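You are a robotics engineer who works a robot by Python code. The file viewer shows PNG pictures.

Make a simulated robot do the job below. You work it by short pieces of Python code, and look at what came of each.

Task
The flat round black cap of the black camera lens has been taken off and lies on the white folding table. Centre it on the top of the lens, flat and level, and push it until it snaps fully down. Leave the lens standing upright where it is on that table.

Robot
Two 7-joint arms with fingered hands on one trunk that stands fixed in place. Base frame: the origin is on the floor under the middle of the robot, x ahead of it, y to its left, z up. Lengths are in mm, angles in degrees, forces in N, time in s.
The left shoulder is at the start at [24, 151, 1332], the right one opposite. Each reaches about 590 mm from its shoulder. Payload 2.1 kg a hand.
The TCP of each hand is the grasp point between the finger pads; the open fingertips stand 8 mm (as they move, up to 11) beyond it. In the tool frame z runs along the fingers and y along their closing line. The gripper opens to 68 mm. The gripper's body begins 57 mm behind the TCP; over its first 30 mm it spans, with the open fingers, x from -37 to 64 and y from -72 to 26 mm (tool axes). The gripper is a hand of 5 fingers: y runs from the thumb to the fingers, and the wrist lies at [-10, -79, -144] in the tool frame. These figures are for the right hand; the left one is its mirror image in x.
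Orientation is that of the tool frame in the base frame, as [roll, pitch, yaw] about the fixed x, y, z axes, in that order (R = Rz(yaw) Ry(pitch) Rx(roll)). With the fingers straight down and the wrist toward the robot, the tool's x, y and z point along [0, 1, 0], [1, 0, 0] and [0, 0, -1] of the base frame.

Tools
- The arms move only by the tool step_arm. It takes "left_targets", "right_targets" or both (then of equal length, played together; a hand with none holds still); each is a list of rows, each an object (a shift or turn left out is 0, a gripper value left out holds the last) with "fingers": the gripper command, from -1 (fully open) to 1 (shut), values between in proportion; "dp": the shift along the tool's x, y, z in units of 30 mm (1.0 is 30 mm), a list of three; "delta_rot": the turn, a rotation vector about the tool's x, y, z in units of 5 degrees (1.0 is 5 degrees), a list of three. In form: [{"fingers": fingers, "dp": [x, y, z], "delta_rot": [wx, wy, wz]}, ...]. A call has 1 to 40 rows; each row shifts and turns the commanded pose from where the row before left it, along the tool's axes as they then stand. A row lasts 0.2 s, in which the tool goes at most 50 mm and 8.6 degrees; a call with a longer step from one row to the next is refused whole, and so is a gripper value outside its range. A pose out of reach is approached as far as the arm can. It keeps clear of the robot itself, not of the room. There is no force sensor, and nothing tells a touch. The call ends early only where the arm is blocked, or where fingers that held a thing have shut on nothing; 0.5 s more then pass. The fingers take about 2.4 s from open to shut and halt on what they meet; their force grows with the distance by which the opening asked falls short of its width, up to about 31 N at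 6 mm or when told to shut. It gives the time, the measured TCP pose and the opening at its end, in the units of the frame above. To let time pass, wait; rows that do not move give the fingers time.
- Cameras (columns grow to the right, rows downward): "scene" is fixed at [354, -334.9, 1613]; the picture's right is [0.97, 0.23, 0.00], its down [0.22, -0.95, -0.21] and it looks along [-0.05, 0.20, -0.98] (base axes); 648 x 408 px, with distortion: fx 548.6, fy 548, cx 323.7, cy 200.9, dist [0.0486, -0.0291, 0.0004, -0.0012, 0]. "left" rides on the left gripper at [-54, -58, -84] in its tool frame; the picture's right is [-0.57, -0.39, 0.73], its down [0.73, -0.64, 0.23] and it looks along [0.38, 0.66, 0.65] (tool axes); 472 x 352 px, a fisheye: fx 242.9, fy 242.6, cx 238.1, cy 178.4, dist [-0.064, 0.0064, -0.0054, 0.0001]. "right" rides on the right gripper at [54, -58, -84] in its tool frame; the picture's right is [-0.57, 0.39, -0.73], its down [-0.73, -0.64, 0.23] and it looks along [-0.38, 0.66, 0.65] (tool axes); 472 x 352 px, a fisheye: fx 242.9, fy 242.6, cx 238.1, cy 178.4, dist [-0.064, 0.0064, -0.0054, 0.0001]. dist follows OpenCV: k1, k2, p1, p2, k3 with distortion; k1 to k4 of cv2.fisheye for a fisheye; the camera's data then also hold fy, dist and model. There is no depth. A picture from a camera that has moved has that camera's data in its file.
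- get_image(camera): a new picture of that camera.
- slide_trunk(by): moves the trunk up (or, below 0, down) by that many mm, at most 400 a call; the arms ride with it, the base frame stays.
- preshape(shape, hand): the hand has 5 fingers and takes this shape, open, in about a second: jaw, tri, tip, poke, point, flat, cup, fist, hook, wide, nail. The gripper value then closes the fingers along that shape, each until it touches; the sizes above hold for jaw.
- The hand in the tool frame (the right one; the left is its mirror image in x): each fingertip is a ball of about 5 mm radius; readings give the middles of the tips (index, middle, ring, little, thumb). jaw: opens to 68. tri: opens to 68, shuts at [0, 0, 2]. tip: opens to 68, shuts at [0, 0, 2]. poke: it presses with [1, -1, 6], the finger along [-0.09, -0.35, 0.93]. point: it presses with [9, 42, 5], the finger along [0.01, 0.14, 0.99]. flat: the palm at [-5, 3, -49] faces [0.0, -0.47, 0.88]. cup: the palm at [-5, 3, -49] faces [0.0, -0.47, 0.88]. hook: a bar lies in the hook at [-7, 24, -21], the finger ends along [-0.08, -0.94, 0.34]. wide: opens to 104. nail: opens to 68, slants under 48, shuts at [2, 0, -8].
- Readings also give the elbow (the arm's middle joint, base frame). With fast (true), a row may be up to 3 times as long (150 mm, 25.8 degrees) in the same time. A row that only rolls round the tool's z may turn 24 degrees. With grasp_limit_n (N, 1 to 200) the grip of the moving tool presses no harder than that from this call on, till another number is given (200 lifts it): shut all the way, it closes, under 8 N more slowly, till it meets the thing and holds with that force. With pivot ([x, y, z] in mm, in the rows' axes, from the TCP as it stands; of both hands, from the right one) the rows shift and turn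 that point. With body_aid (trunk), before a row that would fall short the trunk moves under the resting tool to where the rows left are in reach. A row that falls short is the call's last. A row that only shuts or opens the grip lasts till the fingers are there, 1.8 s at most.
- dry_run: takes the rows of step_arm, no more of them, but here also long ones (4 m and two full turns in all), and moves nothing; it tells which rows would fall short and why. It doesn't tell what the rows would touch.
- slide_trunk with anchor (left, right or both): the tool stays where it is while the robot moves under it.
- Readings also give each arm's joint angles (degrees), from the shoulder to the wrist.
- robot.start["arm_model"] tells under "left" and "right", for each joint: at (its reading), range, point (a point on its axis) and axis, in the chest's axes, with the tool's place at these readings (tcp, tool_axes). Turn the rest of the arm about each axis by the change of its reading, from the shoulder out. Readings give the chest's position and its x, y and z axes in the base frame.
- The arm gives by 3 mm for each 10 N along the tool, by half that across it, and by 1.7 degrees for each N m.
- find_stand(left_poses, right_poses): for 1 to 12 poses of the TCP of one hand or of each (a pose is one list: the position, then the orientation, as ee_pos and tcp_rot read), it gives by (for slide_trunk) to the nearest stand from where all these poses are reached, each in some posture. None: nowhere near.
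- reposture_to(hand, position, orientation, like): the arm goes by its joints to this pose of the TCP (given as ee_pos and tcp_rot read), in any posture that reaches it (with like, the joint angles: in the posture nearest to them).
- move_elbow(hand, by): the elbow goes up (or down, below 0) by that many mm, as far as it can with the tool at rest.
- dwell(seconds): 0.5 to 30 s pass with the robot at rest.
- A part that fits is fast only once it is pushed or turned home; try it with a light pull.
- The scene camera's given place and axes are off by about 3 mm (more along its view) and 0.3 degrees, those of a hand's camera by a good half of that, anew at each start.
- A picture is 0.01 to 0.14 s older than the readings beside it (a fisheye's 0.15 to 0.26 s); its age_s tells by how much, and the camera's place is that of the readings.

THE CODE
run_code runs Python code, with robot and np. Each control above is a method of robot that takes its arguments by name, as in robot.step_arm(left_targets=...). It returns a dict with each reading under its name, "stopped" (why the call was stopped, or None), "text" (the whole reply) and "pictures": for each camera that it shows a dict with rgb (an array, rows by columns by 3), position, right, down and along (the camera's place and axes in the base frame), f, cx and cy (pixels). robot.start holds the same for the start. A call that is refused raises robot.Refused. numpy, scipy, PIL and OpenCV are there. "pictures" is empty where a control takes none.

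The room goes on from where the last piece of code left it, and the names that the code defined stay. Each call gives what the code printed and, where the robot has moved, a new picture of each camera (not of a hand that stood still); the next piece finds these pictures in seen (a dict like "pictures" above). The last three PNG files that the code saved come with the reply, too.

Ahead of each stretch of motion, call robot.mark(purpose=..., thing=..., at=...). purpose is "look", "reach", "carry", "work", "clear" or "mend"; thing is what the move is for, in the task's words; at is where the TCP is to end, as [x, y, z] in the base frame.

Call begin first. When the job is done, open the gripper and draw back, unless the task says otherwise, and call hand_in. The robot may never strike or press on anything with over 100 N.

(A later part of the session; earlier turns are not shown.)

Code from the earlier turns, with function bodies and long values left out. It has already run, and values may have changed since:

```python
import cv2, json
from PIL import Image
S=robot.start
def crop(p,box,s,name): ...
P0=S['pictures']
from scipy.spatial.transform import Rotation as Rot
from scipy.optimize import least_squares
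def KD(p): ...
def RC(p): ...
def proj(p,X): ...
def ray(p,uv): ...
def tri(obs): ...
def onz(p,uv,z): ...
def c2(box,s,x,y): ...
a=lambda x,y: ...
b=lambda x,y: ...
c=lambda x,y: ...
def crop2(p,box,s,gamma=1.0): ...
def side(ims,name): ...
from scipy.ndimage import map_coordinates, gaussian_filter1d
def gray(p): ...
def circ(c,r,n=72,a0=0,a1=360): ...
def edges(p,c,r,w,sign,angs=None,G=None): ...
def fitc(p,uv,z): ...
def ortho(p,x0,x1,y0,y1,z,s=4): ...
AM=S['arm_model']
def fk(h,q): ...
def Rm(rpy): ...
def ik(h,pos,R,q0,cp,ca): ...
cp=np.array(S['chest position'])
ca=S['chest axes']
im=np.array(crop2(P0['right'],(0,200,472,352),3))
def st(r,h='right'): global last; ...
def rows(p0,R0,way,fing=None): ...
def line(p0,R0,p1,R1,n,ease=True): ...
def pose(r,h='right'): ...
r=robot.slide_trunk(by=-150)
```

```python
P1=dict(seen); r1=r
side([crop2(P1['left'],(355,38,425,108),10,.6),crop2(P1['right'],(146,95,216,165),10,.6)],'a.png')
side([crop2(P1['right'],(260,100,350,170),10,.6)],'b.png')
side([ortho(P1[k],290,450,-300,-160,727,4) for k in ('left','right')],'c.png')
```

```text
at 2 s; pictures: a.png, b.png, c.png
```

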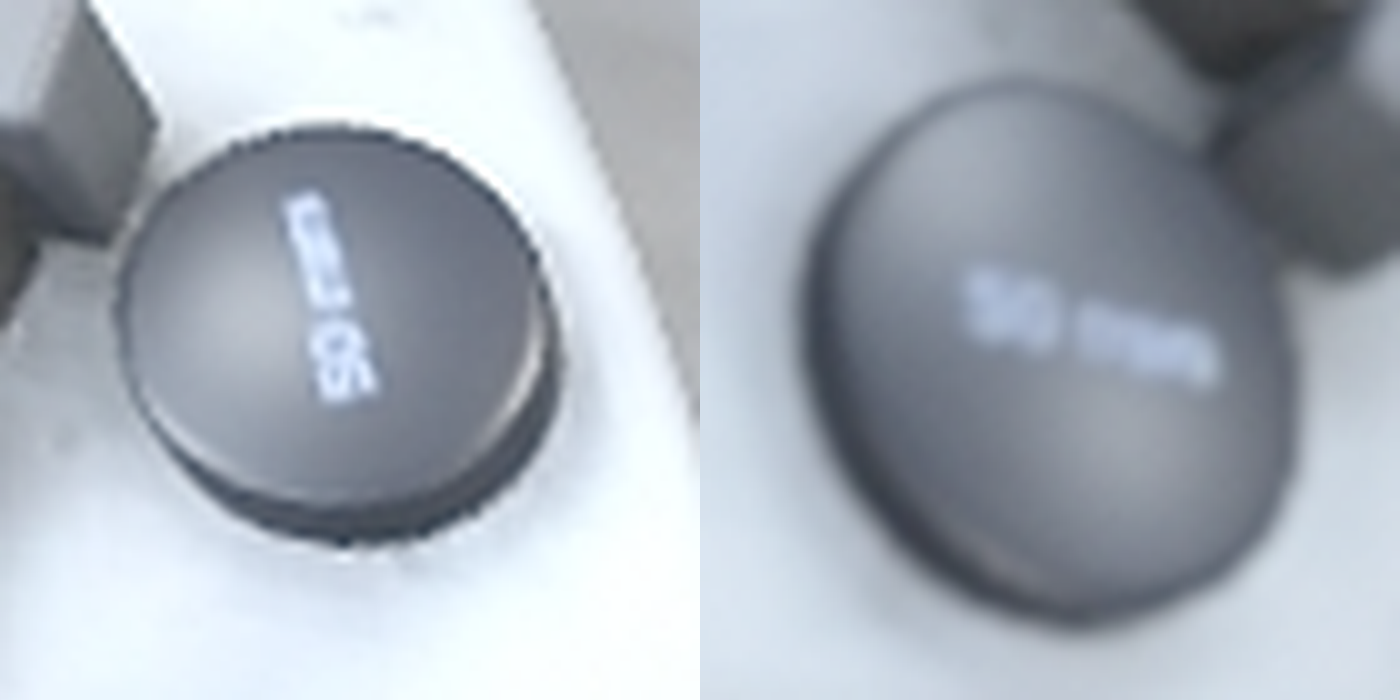

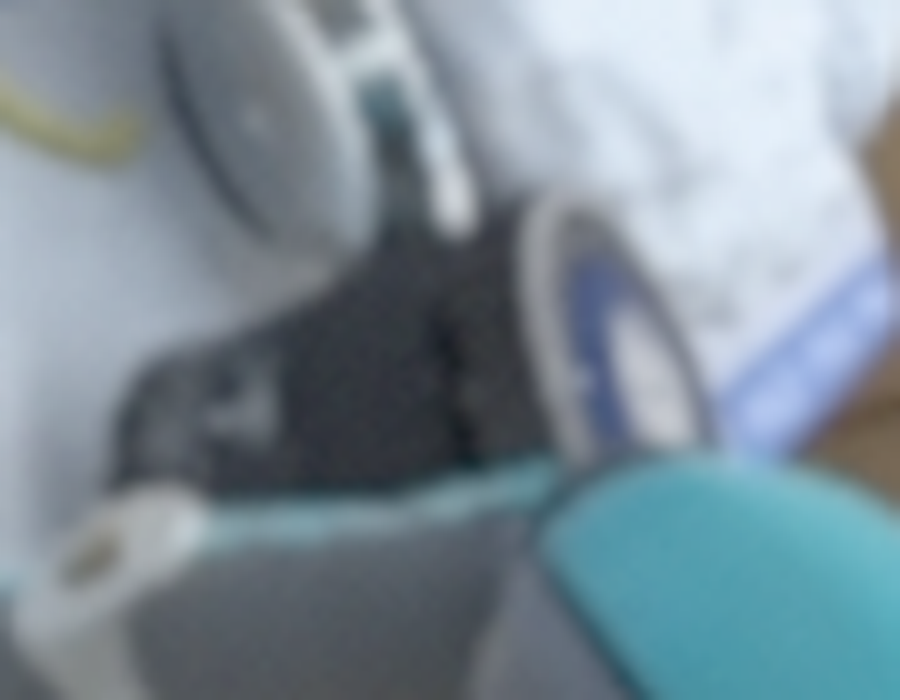

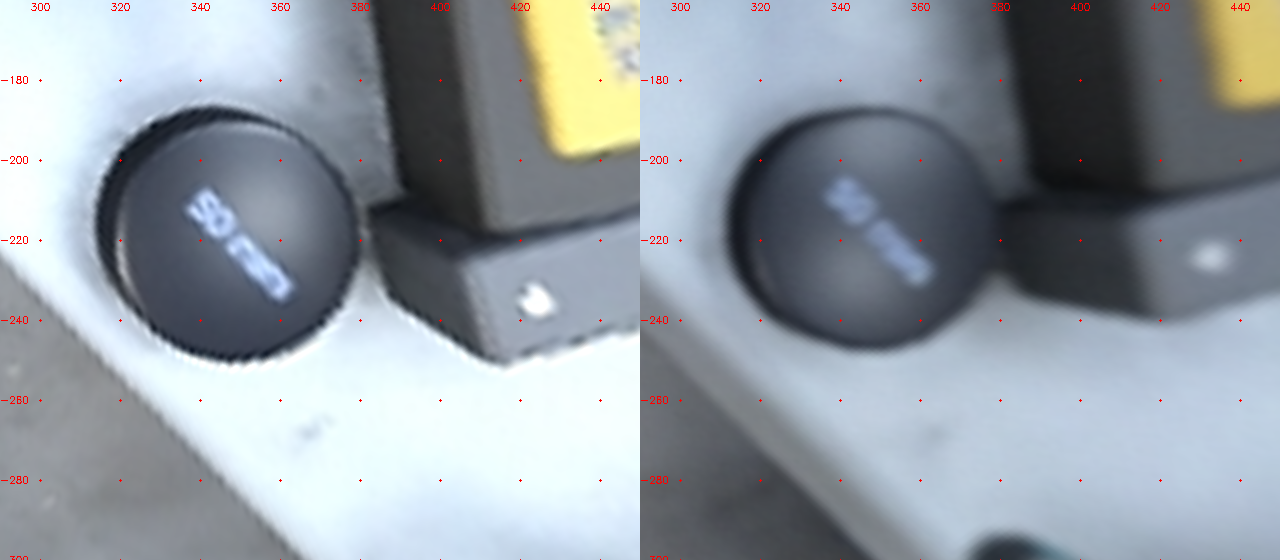

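```python
side([crop2(P0['left'],(80,230,340,352),3,.5),crop2(P1['left'],(80,230,340,352),3,.5)],'a.png')
crop2(P1['scene'],(340,0,540,120),5,.6).save('b.png')
print(proj(P1['scene'],[[390,40,883],[420,40,875]]), proj(P1['left'],[[390,40,883],[200,230,880],[200,230,820]]))
```

```text
[[407.90949868  61.82616265]
 [427.49070381  68.70321505]] [[145.73339643 175.23964216]
 [137.357877   379.60786198]
 [176.22798447 374.89159618]]
at 2 s; pictures: a.png, b.png
```

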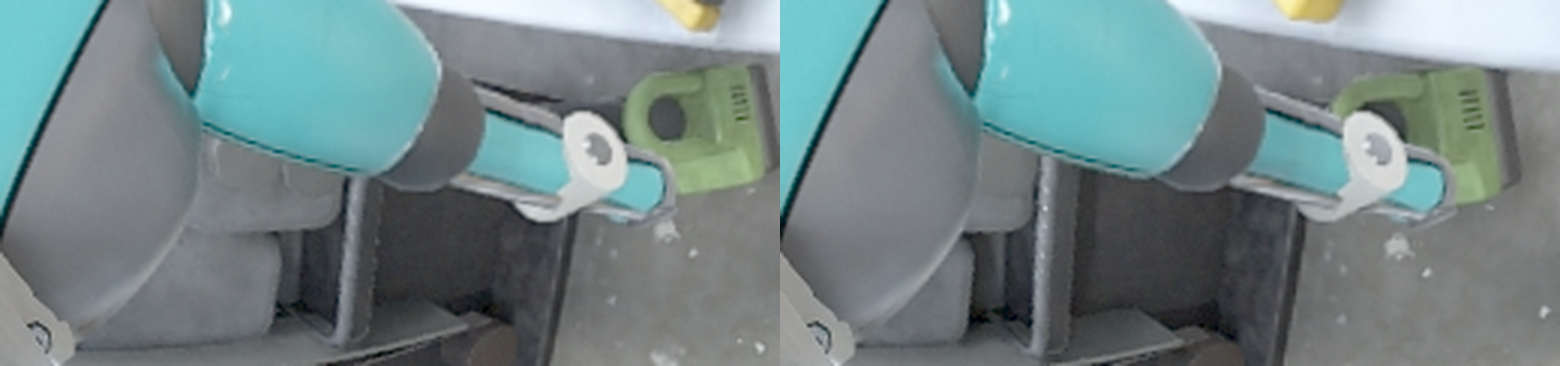

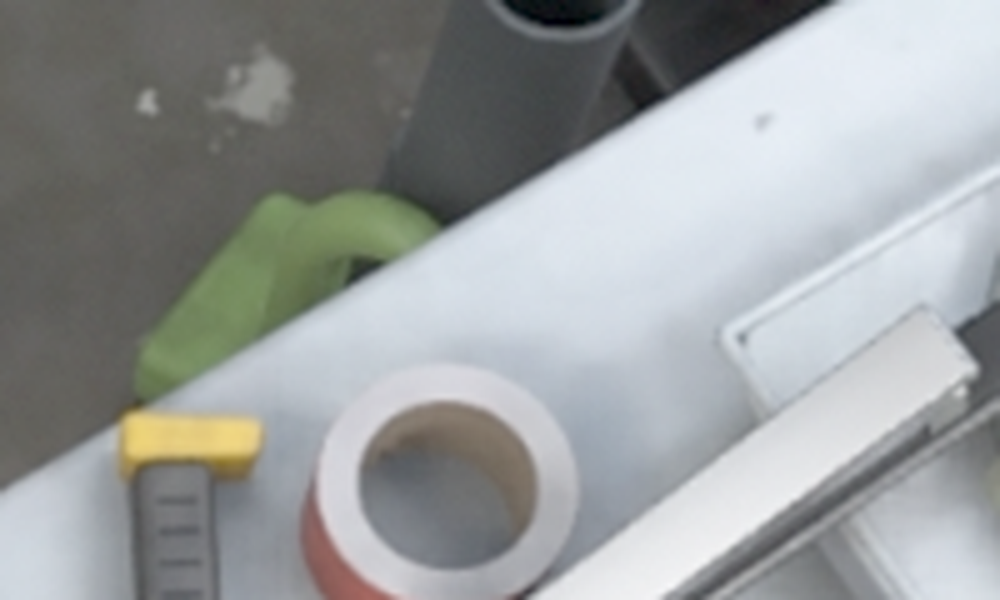

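```python
pr,Rr=pose(r1); pl,Rl=pose(r1,'left')
Rg=Rm([180,0,32])
wr=line(pr,Rr,[344,-216,785],Rg,12); wl=line(pl,Rl,[385,60,883],Rm([180,0,80]),12)
RR=rows(pr,Rr,wr,-1); RL=rows(pl,Rl,wl)
d=robot.dry_run(right_targets=RR,left_targets=RL); print(d['text'])
```

```text
every row is in reach
left fingertips at the last pose, as now bent (base frame): [[421.0, 51.0, 883.0], [424.0, 61.0, 882.0], [425.0, 72.0, 885.0], [425.0, 83.0, 897.0], [345.0, 68.0, 883.0]]
right fingertips at the last pose, as now bent (base frame): [[366.0, -245.0, 784.0], [358.0, -251.0, 783.0], [348.0, -257.0, 786.0], [339.0, -261.0, 798.0], [322.0, -182.0, 785.0]]
at 2 s; pictures: scene
```

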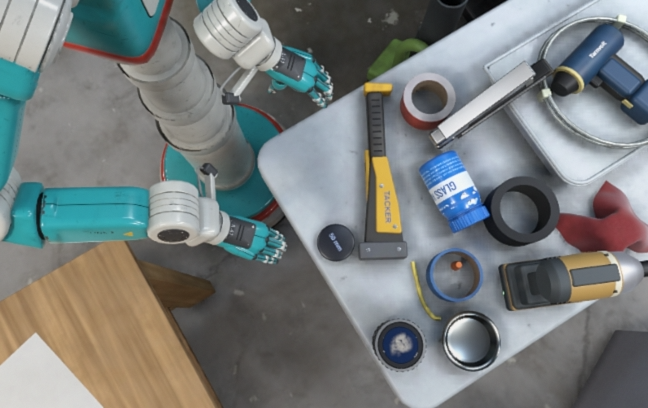

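```python
robot.mark(purpose='reach',thing='lens cap',at=[344,-216,785])
r=robot.preshape(shape='tri',hand='right'); st(r)
r=robot.step_arm(right_targets=RR,left_targets=RL); st(r); st(r,'left'); r2=r
```

```text
t 3.3 stopped None
  right ee_pos [233.6, -250.1, 829.7]
  right tcp_rot [-179.9, -0.1, 90.1]
  right finger_gap 64.1
  right fingertips [[6.7, 38.0, 2.1], [-5.9, 38.4, 3.6], [-16.8, -5.4, -35.2], [-23.8, -6.2, -36.1], [-0.1, -39.2, 0.7]]
  right joint angles [-31.3, 43.6, 2.1, 117.1, 21.9, -42.9, 25.1]
  right elbow [-40.0, -301.1, 1038.3]
  chest [14.1, -2.1, 1182.4]
t 7.0 stopped None
  right ee_pos [342.5, -213.7, 785.2]
  right tcp_rot [-180.0, 0.1, 31.9]
  right finger_gap 64.1
  right fingertips [[6.7, 38.0, 2.1], [-5.9, 38.4, 3.6], [-16.1, -5.1, -37.1], [-24.3, -5.3, -41.1], [-0.1, -39.2, 0.7]]
  right joint angles [13.1, 11.1, -14.6, 77.8, -22.8, -73.7, 76.7]
  right elbow [93.2, -187.4, 978.1]
  chest [16.2, -0.6, 1183.3]
t 7.0 stopped None
  left ee_pos [381.8, 60.5, 884.4]
  left tcp_rot [179.7, 0.1, 80.2]
  left finger_gap 67.7
  left fingertips [[-3.3, 38.3, 1.3], [7.7, 39.1, 3.0], [17.9, 38.4, 0.4], [27.8, 37.1, -12.2], [0.6, -39.2, 1.6]]
  left joint angles [29.4, 19.4, -40.0, 97.0, 12.3, -72.3, 32.4]
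  left elbow [144.4, 209.1, 997.9]
  chest [16.2, -0.6, 1183.3]
at 7 s; pictures: scene, right, left
```

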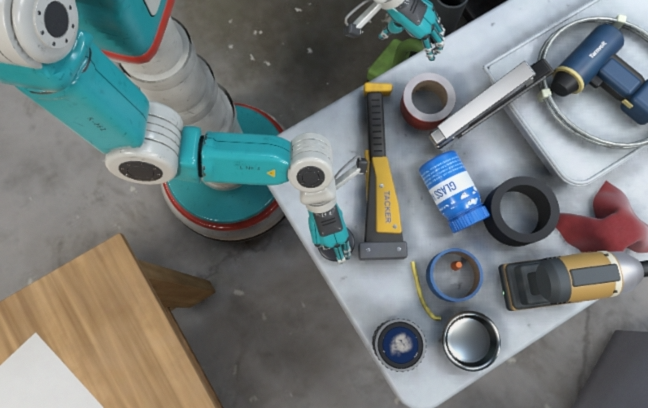

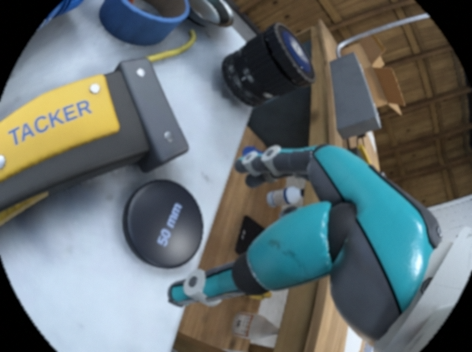

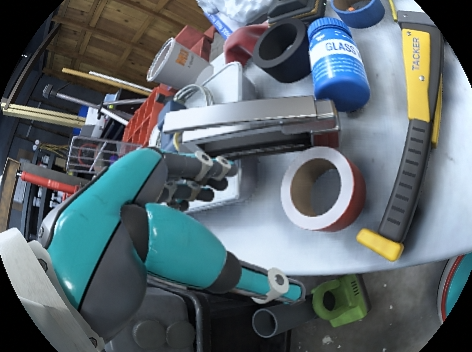

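```python
P2=dict(seen)
robot.mark(purpose='reach',thing='lens cap',at=[343,-214,785])
r=robot.slide_trunk(by=-165,anchor='both'); st(r); st(r,'left'); r3=r; print(r['chest axes'])
```

```text
t 10.0 stopped None
  right ee_pos [342.7, -213.3, 787.0]
  right tcp_rot [-180.0, 0.0, 31.9]
  right finger_gap 64.1
  right fingertips [[6.7, 38.0, 2.1], [-5.9, 38.4, 3.6], [-16.1, -5.1, -37.1], [-24.3, -5.3, -41.1], [-0.1, -39.2, 0.7]]
  right joint angles [22.6, 13.9, -9.1, 120.6, -19.5, -115.8, 54.5]
  right elbow [129.5, -198.8, 818.0]
  chest [34.6, 0.0, 1017.4]
t 10.0 stopped None
  left ee_pos [383.5, 61.6, 886.0]
  left tcp_rot [179.6, 0.2, 80.3]
  left finger_gap 67.6
  left fingertips [[-3.3, 38.3, 1.3], [7.7, 39.1, 3.0], [17.9, 38.4, 0.4], [27.8, 37.1, -12.2], [0.6, -39.2, 1.6]]
  left joint angles [54.1, 16.0, -30.9, 117.7, 25.7, -112.2, 33.3]
  left elbow [217.5, 199.1, 882.7]
  chest [34.6, 0.0, 1017.4]
[[0.9907, 0.0, -0.1362], [0.0, 1.0, 0.0003], [0.1362, -0.0003, 0.9907]]
at 10 s; pictures: scene
```

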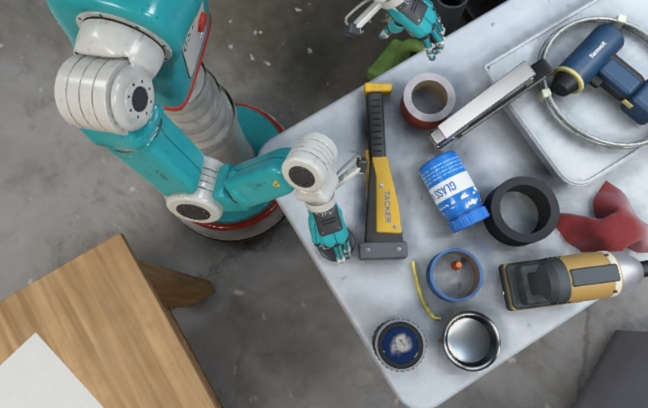

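```python
g=robot.get_image(camera='right'); P3={'right':g['pictures']['right'],'scene':seen['scene']}
print({k:v for k,v in P3['right'].items() if k!='rgb'}); print({k:v for k,v in P2['right'].items() if k!='rgb'})
crop2(P3['right'],(110,130,290,320),6,.7).save('a.png')
crop2(P3['right'],(210,10,330,120),9,.6).save('b.png')
crop2(P3['right'],(0,20,220,190),5,.8).save('c.png')
```

```text
{'position': array([ 356.1, -134.5,  871.9]), 'right': array([-0.2751, -0.6309,  0.7254]), 'down': array([-0.9609,  0.1551, -0.2295]), 'along': array([ 0.0323, -0.7602, -0.6489]), 'f': 242.9, 'cx': 238.1, 'cy': 178.4, 'fy': 242.6, 'dist': array([-0.064 ,  0.0064, -0.0054,  0.0001]), 'model': 'fisheye', 'age_s': 0.234}
{'position': array([ 357. , -135.3,  869.6]), 'right': array([-0.276 , -0.6296,  0.7262]), 'down': array([-0.9606,  0.1566, -0.2294]), 'along': array([ 0.0307, -0.7609, -0.6481]), 'f': 242.9, 'cx': 238.1, 'cy': 178.4, 'fy': 242.6, 'dist': array([-0.064 ,  0.0064, -0.0054,  0.0001]), 'model': 'fisheye', 'age_s': 0.237}
at 10 s; pictures: a.png, b.png, c.png
```

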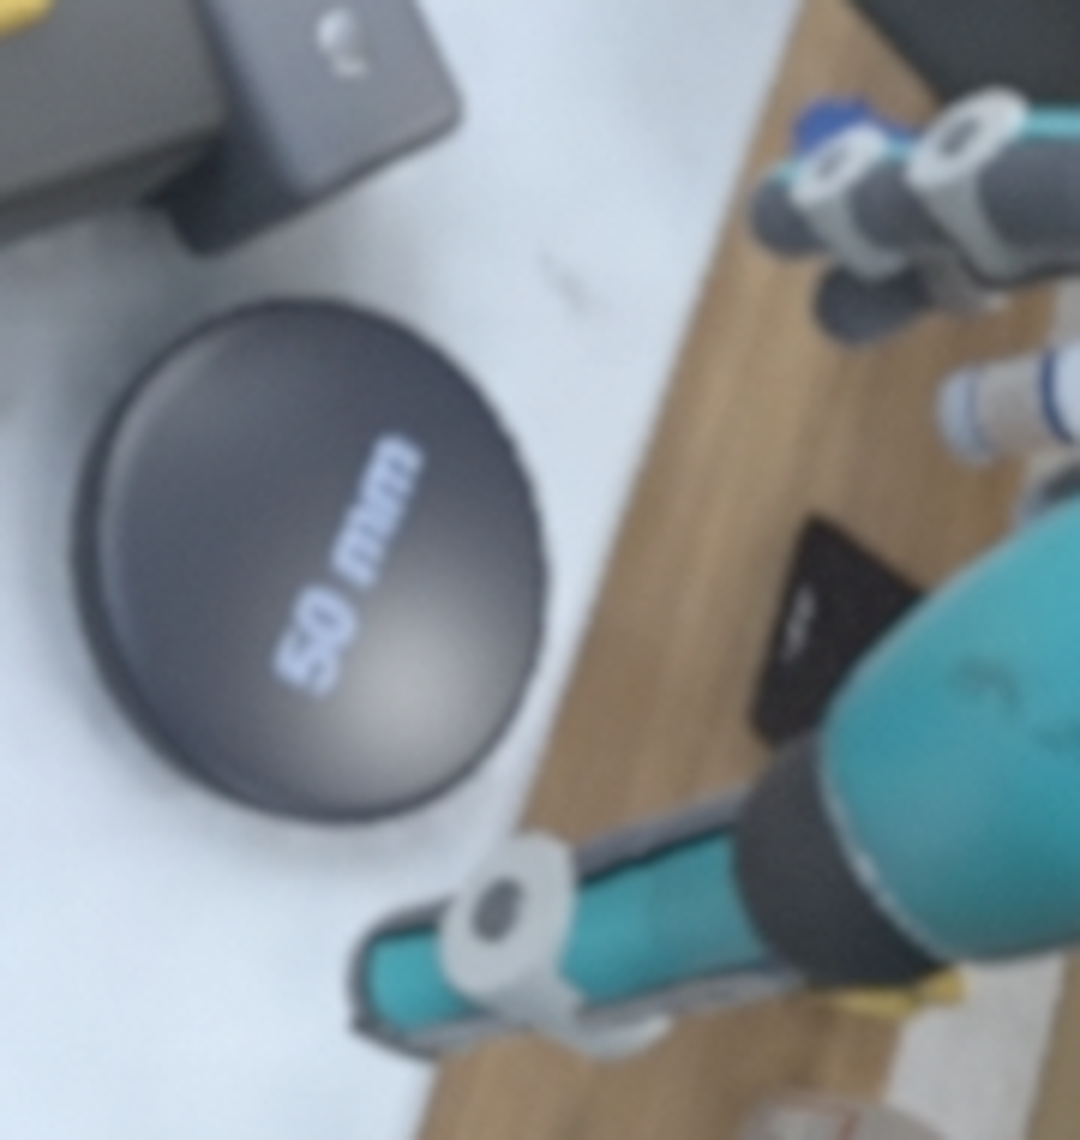

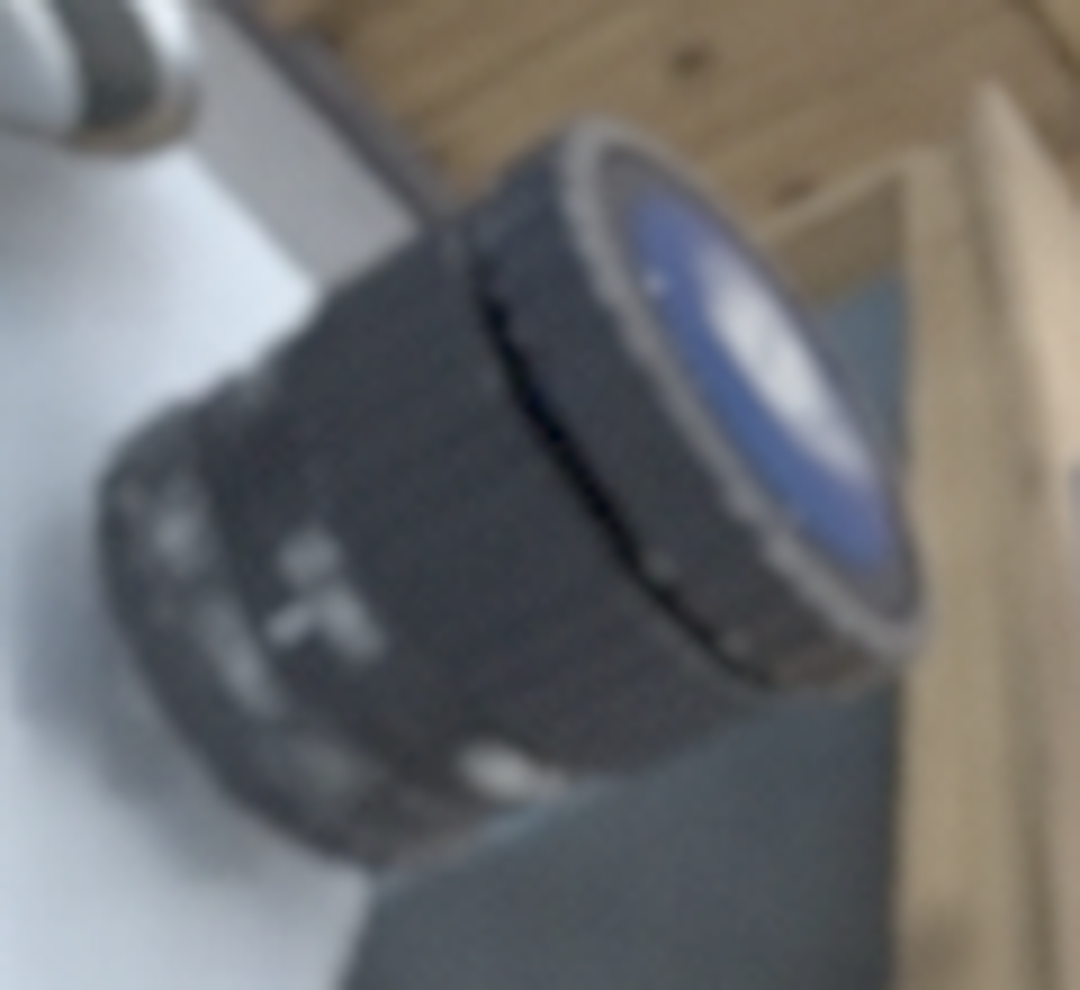

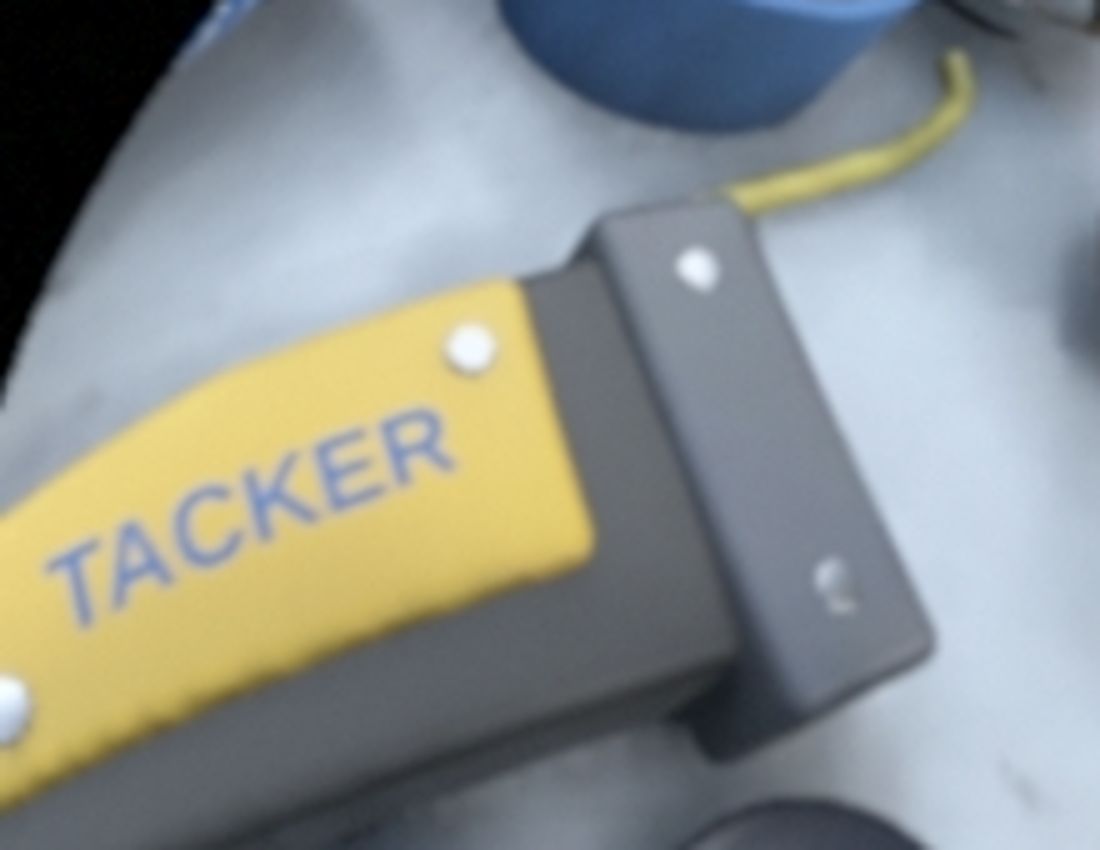

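```python
views={'s':('scene',P0['scene']),'l0':('left',P0['left']),'r0':('right',P0['right']),'l1':('left',P1['left']),'r1':('right',P1['right']),'r2':('right',P2['right']),'r3':('right',P3['right'])}
def ortho_arr(p,c,half,s=4):
    xs=np.arange(-half,half+1e-6,1/s); X,Y=np.meshgrid(c[0]+xs,c[1]-xs)
    uv=proj(p,np.c_[X.ravel(),Y.ravel(),np.full(X.size,c[2])]).reshape(*X.shape,2).astype(np.float32)
    return cv2.remap(p['rgb'],uv[...,0],uv[...,1],cv2.INTER_CUBIC)
def match(c,half,ref,chan,names,srch=7):
    T=cv2.GaussianBlur(chan(ortho_arr(views[ref][1],c,half)),(0,0),3); out={}
    for n in names:
        I=cv2.GaussianBlur(chan(ortho_arr(views[n][1],c,half+srch)),(0,0),2)
        m=cv2.matchTemplate(I,T,cv2.TM_CCOEFF_NORMED); y,x=np.unravel_index(m.argmax(),m.shape)
        d=np.array([x/4-srch,-(y/4-srch),0]); print('  ',n,d[:2],round(float(m.max()),2),end=';')
        if m.max()>.75: out[n]=proj(views[n][1],np.array(c)+d)[0]
    print(); return out
gch=lambda a:a.astype(np.float32).mean(2); ych=lambda a:a[...,0].astype(np.float32)-a[...,2]
allv=list(views)
PT={}
PT['text']=([344.5,-216.8,735],match([344.5,-216.8,735],15,'r3',gch,allv,5))
PT['ycorner']=([406,-186,755],match([406,-186,755],7,'r3',ych,allv))
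PT['tack']=([412,-142,755],match([412,-142,755],22,'r3',ych,allv))
PT['screw2']=([444,-207.7,756],match([444,-207.7,756],6,'r3',gch,allv[1:]))
PT['smudge']=([369,-269,725],match([369,-269,725],8,'r3',gch,allv))
PT['cord']=([520,-297,727],match([520,-297,727],16,'s',ych,allv))
```

```text
s [ 0.25 -1.25] 0.57;   l0 [ 1.75 -3.5 ] 0.28;   r0 [ 5. -5.] 0.32;   l1 [ 4. -5.] 0.29;   r1 [ 1. -5.] 0.75;   r2 [ 0.25 -0.5 ] 1.0;   r3 [ 0. -0.] 1.0;
   s [ 1.75 -2.25] 0.99;   l0 [ 1.25 -3.75] 0.99;   r0 [-2.75 -1.25] 0.98;   l1 [-2.5  -1.75] 0.99;   r1 [-5.75 -2.  ] 0.99;   r2 [ 0.25 -0.75] 1.0;   r3 [ 0. -0.] 1.0;
   s [1.75 0.25] 0.96;   l0 [ 2.25 -3.  ] 0.91;   r0 [-1.25  0.25] 0.9;   l1 [-0.75 -1.25] 0.9;   r1 [-3.25 -0.75] 0.85;   r2 [ 0.25 -0.75] 1.0;   r3 [ 0. -0.] 1.0;
   l0 [ 2.75 -3.75] 0.95;   r0 [-0.5 -1.5] 0.93;   l1 [ 0.   -2.25] 0.98;   r1 [-3.75 -1.75] 0.95;   r2 [ 0.25 -0.75] 1.0;   r3 [ 0. -0.] 1.0;
   s [-0.25 -3.  ] 0.99;   l0 [ 0.75 -5.  ] 0.97;   r0 [-3.75 -2.25] 0.94;   l1 [-1.5 -3. ] 0.95;   r1 [-5.5  -3.75] 0.9;   r2 [ 0.25 -0.5 ] 0.99;   r3 [ 0. -0.] 1.0;
   s [ 0. -0.] 1.0;   l0 [ 4.   -3.25] 0.96;   r0 [0.   1.75] 0.97;   l1 [ 2.  -1.5] 0.96;   r1 [-0.5   1.25] 0.96;   r2 [ 1.   -0.25] 0.97;   r3 [1.   0.75] 0.96;
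at 10 s; pictures: none, as the robot has not moved
```

```python
del PT['text']
def adj(p,e):
    q=dict(p); M=RC(p); q['position']=np.array(p['position'])+M.T@e[:3]
    M2=Rot.from_rotvec(np.radians(e[3:6])).as_matrix().T@M
    q['right'],q['down'],q['along']=M2; return q
from scipy.spatial import ConvexHull
def hull(uv):
    return ConvexHull(uv).equations
def hdist(eq,pts): return (pts@eq[:,:2].T+eq[:,2]).max(1)
def cylpts(c,r,h,n=90,ch=0.8):
    return np.r_[circ([c[0],c[1],c[2]],r-ch,n),circ([c[0],c[1],c[2]-ch],r,n),circ([c[0],c[1],c[2]-h],r,n)]
def sil(p,X,w=5,sign=1,G=None,n=72,thr=0):
    G=gray(p) if G is None else G
    uv=proj(p,X); eq=hull(uv); m=uv.mean(0); out=[]
    for t in np.linspace(0,2*np.pi,n,endpoint=False):
        d=np.array([np.cos(t),np.sin(t)]); den=eq[:,:2]@d; tt=-(eq[:,:2]@m+eq[:,2])[den>1e-6]/den[den>1e-6]; r0=tt.min()
        rr=np.linspace(r0-w,r0+w,101); P=m+rr[:,None]*d
        v=map_coordinates(G,[P[:,1],P[:,0]],order=3); g=sign*gaussian_filter1d(v,3,order=1)/(rr[1]-rr[0]); i=np.argmax(g)
        if 3<i<97 and g[i]>thr: out.append(P[i])
    return np.array(out)
CAPE={n:sil(v[1],cylpts([343.5,-216.5,734.5],30,9),w=6 if n in('r2','r3','r1') else 3.5,thr=22) for n,v in views.items()}
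bl=lambda p:p['rgb'][...,2].astype(float)-p['rgb'][...,0]
RING={n:edges(views[n][1],[468.2,-348.5,808],32,4,1) for n in ('s','l0')}
GLASS={n:sil(views[n][1],circ([468,-348.5,808],25),w=3.5,sign=-1,G=bl(views[n][1]),thr=9) for n in ('s','l0','r2','r3')}
def show(p,box,s,pts=(),curves=(),gamma=.7):
    im=np.array(crop2(p,box,s,gamma)); f=lambda uv:((np.array(uv)-box[:2]+.5)*s-.5)
    for cv_,col in curves: cv2.polylines(im,[np.round(f(cv_)*8).astype(np.int32)],True,col,1,cv2.LINE_AA,3)
    for uv in pts: cv2.circle(im,tuple(np.round(f(uv)).astype(int).tolist()),2,(255,0,0),-1)
    return Image.fromarray(im)
def boxat(p,X,h):
    u,v=np.round(proj(p,X)[0]).astype(int); return (u-h,v-h,u+h,v+h)
side([show(views[n][1],boxat(views[n][1],[344,-217,730],h),s,CAPE[n]) for n,h,s in (('s',25,7),('l1',30,6),('r1',35,5),('r3',55,4))],'a.png')
side([show(views[n][1],boxat(views[n][1],[468,-348,808],h),s,GLASS[n]) for n,h,s in (('s',30,7),('l0',25,8),('r3',40,8))],'b.png')
cams=['scene','left','right']
def bundle(extra=None,sp=0.5,sr=0.1):
    vn=list(views); pn=list(PT)
    def unpack(x):
        E={c:x[6*i:6*i+6] for i,c in enumerate(cams)}; k=18
        V={n:x[k+6*i:k+6*i+6] for i,n in enumerate(vn)}; k+=6*len(vn)
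        X={n:x[k+3*i:k+3*i+3] for i,n in enumerate(pn)}; k+=3*len(pn)
        return E,V,X,x[k:k+5],x[k+5:k+11],x[k+11:k+14]
    x0=np.r_[np.zeros(18+6*len(vn)),np.concatenate([PT[n][0] for n in pn]),344,-217,735,30,9,468,-348,808,32,25,0,0,0,0]
    def f(x,verb=False):
        E,V,X,cap,L,bias=unpack(x); res=[]
        res+=[E['scene']/[2,2,4,.25,.25,.25],E['left']/[1.5,1.5,2,.17,.17,.17],E['right']/[1.5,1.5,2,.17,.17,.17],bias/.3,[L[5]/1.]]
        for n in vn:
            c,p=views[n]; q=adj(p,E[c]+V[n]); k=1 if c!='scene' else .01
            res.append(V[n]/(k*np.array([sp]*3+[sr]*3)))
            for m in pn:
                if n in PT[m][1]:
                    e=proj(q,X[m])[0]-PT[m][1][n]; res.append(e/.4)
                    if verb: print(n,m,e.round(1),end=' | ')
            if n in CAPE:
                e=hdist(hull(proj(q,cylpts(cap[:3],cap[3],cap[4]))),CAPE[n])-bias[cams.index(c)]; res.append(e/.7)
                if verb: print('cap',np.std(e).round(2),end=' ')
            if n in RING: res.append(hdist(hull(proj(q,circ(L[:3],L[3],120))),RING[n])/.7)
            if n in GLASS: res.append(hdist(hull(proj(q,circ(L[:3]+[0,0,L[5]],L[4],120))),GLASS[n])/1.5)
            if verb: print()
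        if extra: res.append(extra(E))
        return np.concatenate(res)
    s=least_squares(f,x0,loss='soft_l1',f_scale=1.5,max_nfev=25,x_scale='jac'); f(s.x,True)
    sd=np.sqrt(np.diag(np.linalg.inv(s.jac.T@s.jac)))
    return unpack(s.x),unpack(sd)
np.set_printoptions(precision=2,suppress=True)
B,Bs=bundle()
for u in B: print(u)
print(Bs[0],Bs[3],Bs[4])
```

```text
s ycorner [-0.1  0.2] | s tack [-0.3  0.3] | s smudge [-0.1  0.8] | s cord [ 0.2 -0.2] | cap 0.17 
l0 ycorner [-0.2 -0.1] | l0 tack [-0.2  0.2] | l0 screw2 [-0.  -0.2] | l0 smudge [ 0.1 -0.1] | l0 cord [-0.1  0.2] | cap 0.36 
r0 ycorner [ 0.4 -0.1] | r0 tack [ 0.1 -0. ] | r0 screw2 [-0.2 -0.1] | r0 smudge [ 0.4 -0.2] | r0 cord [0.1 0.1] | cap 0.19 
l1 ycorner [-0.3 -0.2] | l1 tack [-0.1 -0.1] | l1 screw2 [0.1 0.1] | l1 smudge [0.3 0.2] | l1 cord [-0.   0.1] | cap 0.17 
r1 ycorner [0.3 0.2] | r1 tack [0.1 0.2] | r1 screw2 [0.1 0. ] | r1 smudge [-0.4 -0.9] | r1 cord [0.2 0.2] | cap 0.18 
r2 ycorner [-0.2  0.2] | r2 tack [-0.1  0. ] | r2 screw2 [-0. -0.] | r2 smudge [0.2 0.1] | r2 cord [-0. -0.] | cap 0.12 
r3 ycorner [-0.1  0.2] | r3 tack [-0. -0.] | r3 screw2 [ 0. -0.] | r3 smudge [-0.   0.1] | r3 cord [0.1 0.2] | cap 0.15 
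{'scene': array([-0.26,  0.23,  0.4 , -0.09, -0.03, -0.15]), 'left': array([-0.13,  0.81, -0.67, -0.12,  0.05,  0.14]), 'right': array([ 0.26,  0.01,  0.72, -0.13,  0.06, -0.04])}
{'s': array([-0.,  0.,  0., -0., -0., -0.]), 'l0': array([ 0.02,  0.33, -0.06, -0.07,  0.02,  0.05]), 'r0': array([ 0.09,  0.16,  0.  , -0.04,  0.03, -0.02]), 'l1': array([-0.04, -0.23,  0.02,  0.02, -0.  , -0.  ]), 'r1': array([-0.09, -0.11,  0.13, -0.01, -0.  ,  0.05]), 'r2': array([-0.11,  0.11, -0.28, -0.  , -0.02, -0.05]), 'r3': array([ 0.14, -0.16,  0.19,  0.01,  0.02,  0.  ])}
{'ycorner': array([ 407.71, -189.24,  749.79]), 'tack': array([ 413.08, -143.3 ,  751.96]), 'screw2': array([ 446.17, -210.96,  752.39]), 'smudge': array([ 368.91, -274.5 ,  720.  ]), 'cord': array([ 520.33, -297.72,  726.42])}
[ 345.42 -217.87  730.74   30.15    8.87]
[ 468.46 -349.52  806.34   32.29   24.92    0.15]
[ 0.15  0.17 -0.07]
{'scene': array([1.73, 1.78, 2.88, 0.12, 0.12, 0.16]), 'left': array([1.14, 1.12, 1.22, 0.14, 0.14, 0.14]), 'right': array([1.17, 0.8 , 1.05, 0.13, 0.13, 0.13])} [0.68 0.7  1.58 0.22 0.44] [0.9  0.91 1.57 0.16 0.23 0.46]
at 10 s; pictures: a.png, b.png
```

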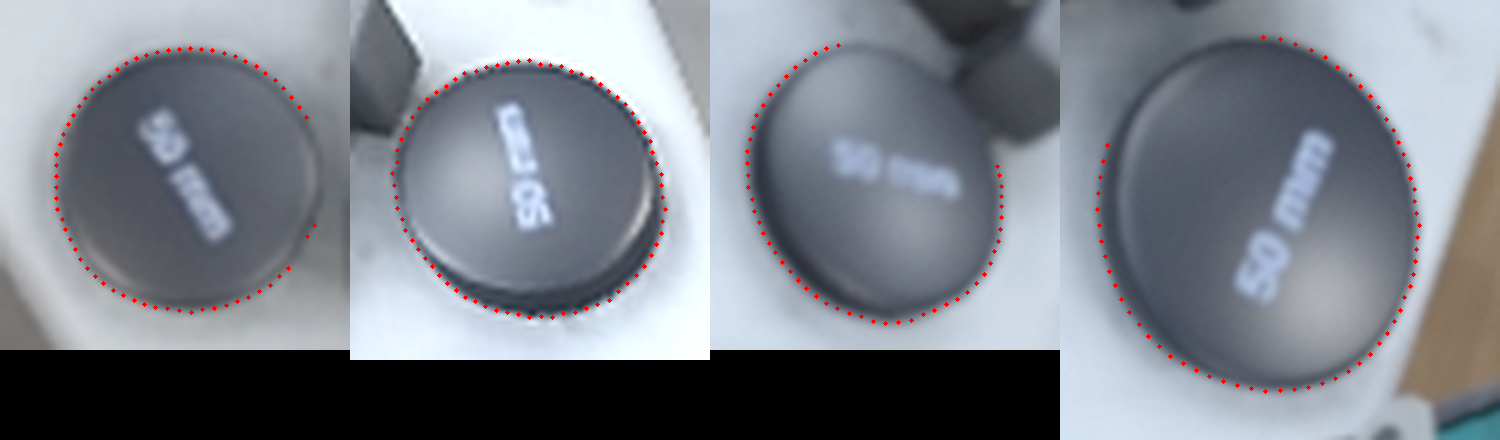

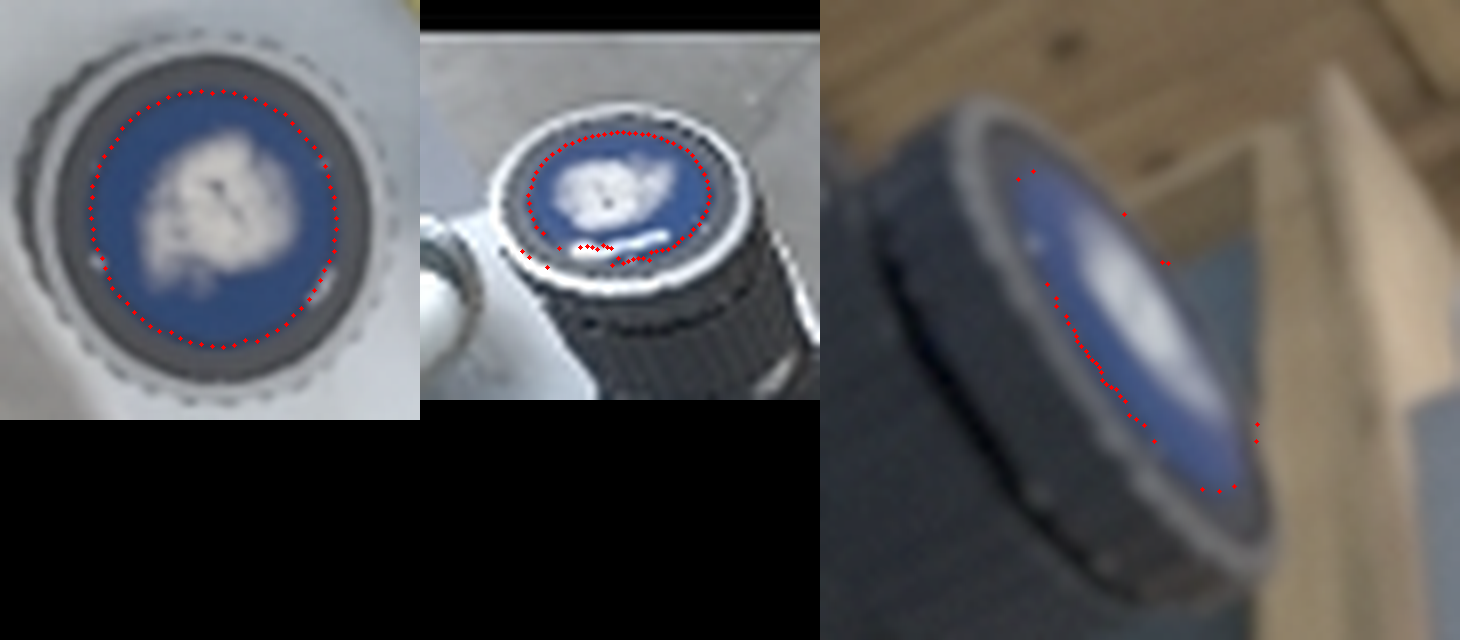

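```python
tilt=Rot.from_rotvec(np.radians([-1.5,-3,0])).as_matrix()
Rg=Rm([180,0,32])@tilt
tips=np.array(r3['right_fingertips']); print((tips@Rg.T)[[0,1,4]])
p,R=pose(r3)
way=line(p,R,[345.4,-217.9,741],Rg,7)
Rp=Rm([180,0,50])@tilt
test=way+line(way[-1][0],Rg,[345.4,-217.9,729],Rg,1)+line([345.4,-217.9,729],Rg,[345.4,-217.9,770],Rg,2)+line([345.4,-217.9,770],Rg,[400,-280,835],Rp,6)+line([400,-280,835],Rp,[468.5,-349.5,835],Rp,6)+line([468.5,-349.5,835],Rp,[468.5,-349.5,805],Rp,2)
print(robot.dry_run(right_targets=rows(p,R,test,-1))['text'])
robot.mark(purpose='reach',thing='lens cap',at=[345.4,-217.9,730])
r=robot.step_arm(right_targets=rows(p,R,way,-1)); st(r); r4=r
```

```text
[[ 25.76 -28.76  -1.45]
 [ 15.26 -35.84  -2.28]
 [-20.89  33.13  -1.72]]
every row is in reach
right fingertips at the last pose, as now bent (base frame): [[502.0, -370.0, 803.0], [495.0, -380.0, 802.0], [455.0, -357.0, 842.0], [450.0, -363.0, 846.0], [439.0, -325.0, 802.0]]
t 11.7 stopped None
  right ee_pos [345.7, -216.9, 739.0]
  right tcp_rot [178.4, 2.9, 31.9]
  right finger_gap 64.1
  right fingertips [[6.7, 38.0, 2.1], [-5.9, 38.4, 3.6], [-16.1, -5.1, -37.1], [-24.3, -5.3, -41.1], [-0.1, -39.2, 0.7]]
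  right joint angles [17.9, 13.6, -11.3, 111.4, -22.3, -105.1, 59.2]
  right elbow [112.9, -199.3, 810.8]
  chest [34.5, -0.1, 1017.5]
at 12 s; pictures: scene, right
```

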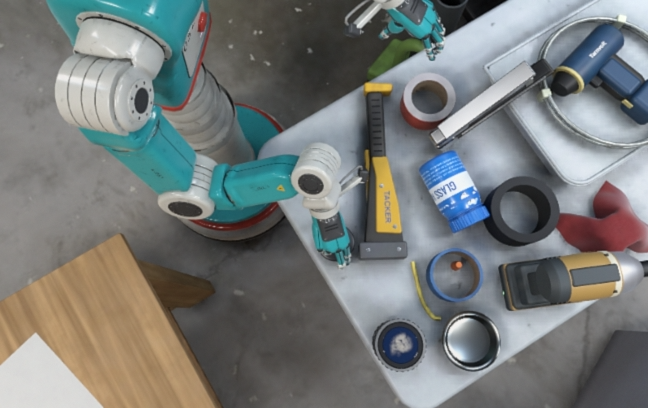

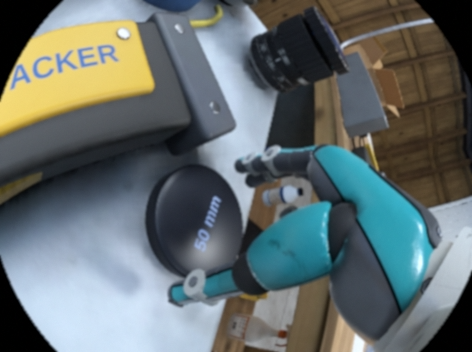

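```python
P4=dict(seen); views['r4']=('right',P4['right'])
q=adj(P4['right'],B[0]['right']); cap=B[3]
CAPE['r4']=sil(q,cylpts(cap[:3],cap[3],cap[4]),w=4,thr=18)
CAPE['r4']=CAPE['r4'][CAPE['r4'][:,1]<262]
for m,half,ch in (('ycorner',7,ych),('tack',22,ych),('screw2',6,gch),('smudge',8,gch)):
    X=B[2][m]; 
    old=views.copy()
    views['r3']=('right',adj(P3['right'],B[0]['right']+B[1]['r3'])); views['r4']=('right',q)
    PT[m][1].update(match(X,half,'r3',ch,['r4'],4)); views.update(old)
B,Bs=bundle(); print(B[0],B[1]['r4'],B[2]['smudge'],B[3],B[4],Bs[3])
q=adj(P4['right'],B[0]['right']+B[1]['r4']); cap=B[3]; L=B[4]
p,R=pose(r4); T=p+np.array(r4['right_fingertips'])@R.T; print(T[[0,1,4]],np.hypot(*(T[[0,1,4],:2]-cap[:2]).T))
def ball(q,c,r=5):
    d=c-q['position']; d/=np.linalg.norm(d); u=np.cross(d,[0,0,1]);u/=np.linalg.norm(u);v=np.cross(d,u);t=np.linspace(0,6.283,40)
    return proj(q,c+r*(np.cos(t)[:,None]*u+np.sin(t)[:,None]*v))
cur=[(proj(q,circ(cap[:3],cap[3])),(0,255,0)),(proj(q,circ(cap[:3]-[0,0,cap[4]],cap[3])),(255,255,0))]+[(ball(q,T[i]),(255,0,255)) for i in (0,1,4)]
show(q,(130,135,300,320),6,CAPE['r4'],cur).save('a.png')
show(q,(240,0,360,100),9,[],[(proj(q,circ(L[:3],36)),(0,255,0))],.6).save('b.png')
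```

```text
r4 [-0.25 -1.25] 1.0;
   r4 [-0.75 -1.5 ] 0.82;
   r4 [-0.75 -0.25] 0.95;
   r4 [ 0.25 -2.5 ] 0.56;
s ycorner [-0.   0.2] | s tack [-0.3  0.4] | s smudge [-0.1  0.8] | s cord [ 0.3 -0.2] | cap 0.17 
l0 ycorner [-0.2 -0.2] | l0 tack [-0.1  0.2] | l0 screw2 [-0.1 -0.2] | l0 smudge [ 0.1 -0.1] | l0 cord [-0.1  0.2] | cap 0.36 
r0 ycorner [ 0.4 -0.2] | r0 tack [0.1 0.1] | r0 screw2 [-0.2 -0. ] | r0 smudge [ 0.4 -0.2] | r0 cord [0.  0.1] | cap 0.19 
l1 ycorner [-0.3 -0.2] | l1 tack [ 0.  -0.1] | l1 screw2 [0.2 0.2] | l1 smudge [0.3 0.2] | l1 cord [-0.   0.1] | cap 0.17 
r1 ycorner [0.4 0.1] | r1 tack [0.1 0.3] | r1 screw2 [0.  0.1] | r1 smudge [-0.4 -1. ] | r1 cord [0.2 0.2] | cap 0.17 
r2 ycorner [-0.1  0.2] | r2 tack [0.1 0.1] | r2 screw2 [-0.2 -0.1] | r2 smudge [0.1 0.1] | r2 cord [-0. -0.] | cap 0.12 
r3 ycorner [0.1 0.1] | r3 tack [0.2 0.1] | r3 screw2 [-0.2 -0.1] | r3 smudge [-0.   0.1] | r3 cord [0.1 0.2] | cap 0.15 
r4 ycorner [-0.2  0.1] | r4 tack [-0.4 -0.3] | r4 screw2 [0.3 0.1] | cap 0.13 
{'scene': array([-0.31,  0.21,  0.13, -0.1 , -0.05, -0.14]), 'left': array([-0.1 ,  0.87, -1.  , -0.11,  0.07,  0.13]), 'right': array([ 0.39,  0.09,  0.31, -0.16,  0.08, -0.05])} [-0.3  -0.02 -0.81 -0.01 -0.05  0.02] [ 368.61 -274.74  720.24] [ 345.12 -218.07  731.04   30.18    9.06] [ 468.19 -349.72  806.59   32.29   24.92    0.18] [0.66 0.68 1.51 0.21 0.38]
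[[ 371.44 -245.69  737.62]
 [ 360.93 -252.75  736.78]
 [ 324.84 -183.75  737.21]] [38.15 38.12 39.86]
at 12 s; pictures: a.png, b.png
```

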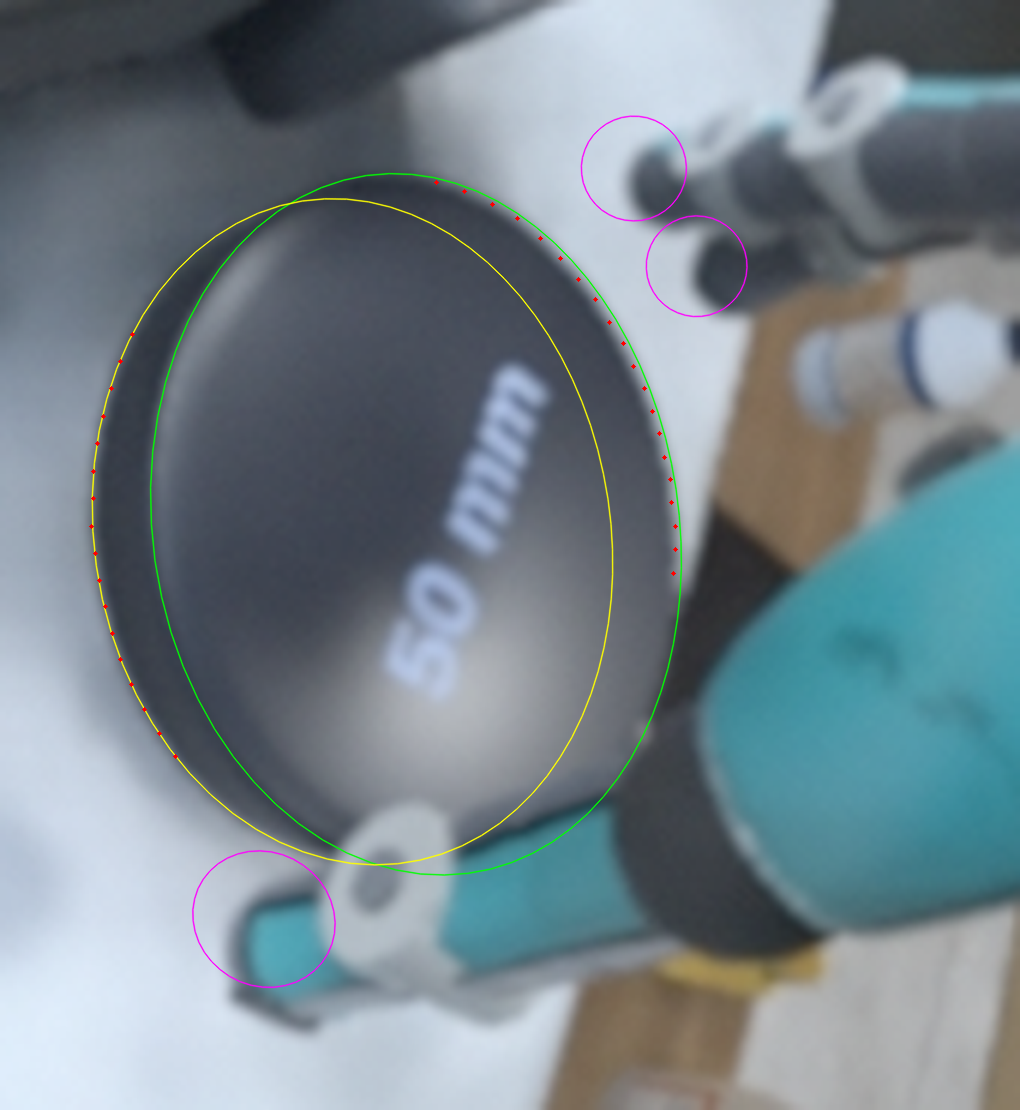

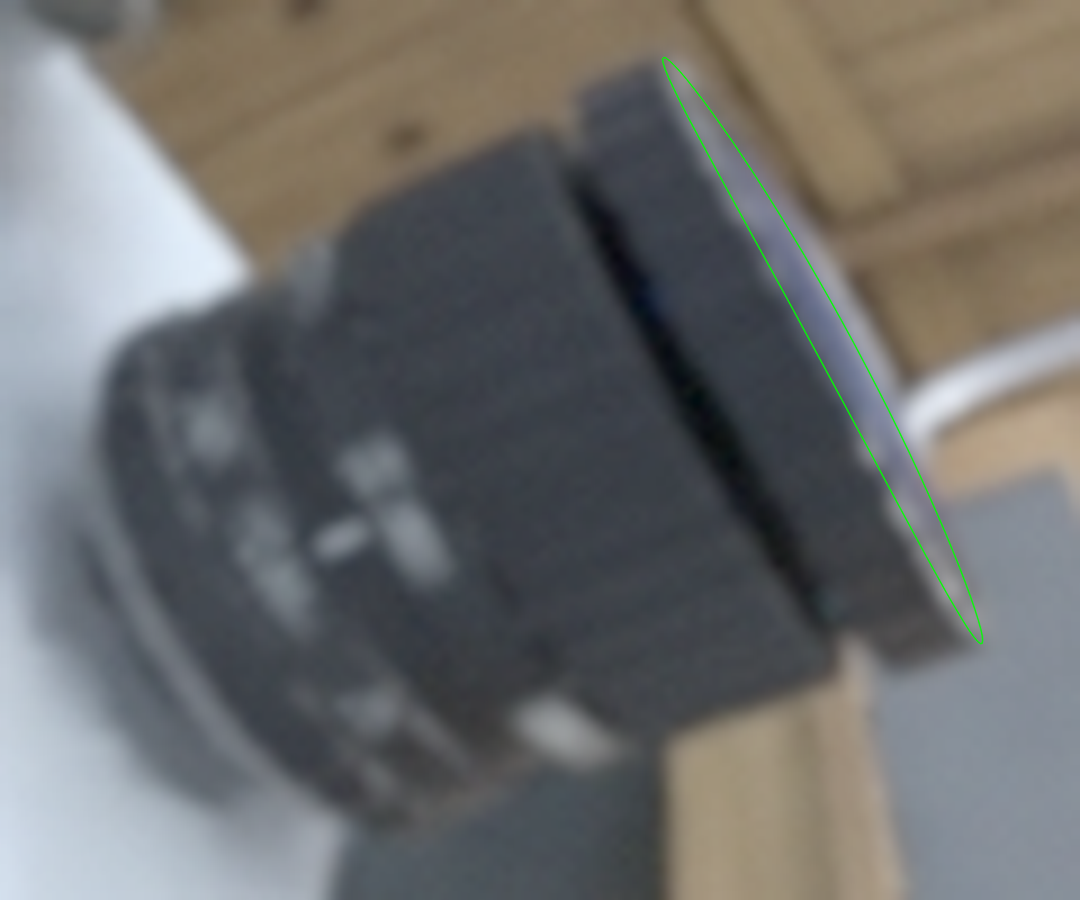

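```python
def rel(dxyz,n,fing=None,ease=True,**kw):
    p,R=pose(last); return robot.step_arm(right_targets=rows(p,R,line(p,R,p+np.array(dxyz),R,n,ease),fing),**kw)
def capfit(pic,c0,w=4,thr=18,mask=None,tiltfree=False):
    q=adj(pic,B[0]['right']); r_,h_=B[3][3:5]
    E=sil(q,cylpts(c0,r_,h_),w=w,thr=thr,n=120)
    if mask is not None: E=E[mask(E)]
    s=least_squares(lambda x:hdist(hull(proj(q,cylpts(x,r_,h_))),E)-B[5][2],c0,loss='soft_l1',f_scale=.3)
    return s.x,np.std(s.fun),E,q
robot.mark(purpose='reach',thing='lens cap',at=[345.4,-217.9,727])
r=rel([-0.2,-0.9,-12],4,-1); st(r); r5=r
pic=robot.get_image(camera='right')['pictures']['right']
c_,sd,E,q=capfit(pic,B[3][:3],mask=lambda E:E[:,1]<250); print(c_,sd)
show(q,(130,135,300,320),6,E).save('a.png')
```

```text
t 13.0 stopped None
  right ee_pos [345.4, -219.6, 729.1]
  right tcp_rot [178.4, 2.9, 32.0]
  right finger_gap 64.1
  right fingertips [[6.7, 38.0, 2.1], [-5.9, 38.4, 3.6], [-16.1, -5.1, -37.1], [-24.3, -5.3, -41.1], [-0.1, -39.2, 0.7]]
  right joint angles [16.8, 13.5, -11.2, 109.3, -22.4, -102.1, 60.5]
  right elbow [109.3, -197.5, 809.8]
  chest [34.5, 0.0, 1017.5]
[ 346.35 -220.52  729.5 ] 0.19259134986587556
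at 13 s; pictures: scene, right, a.png
```

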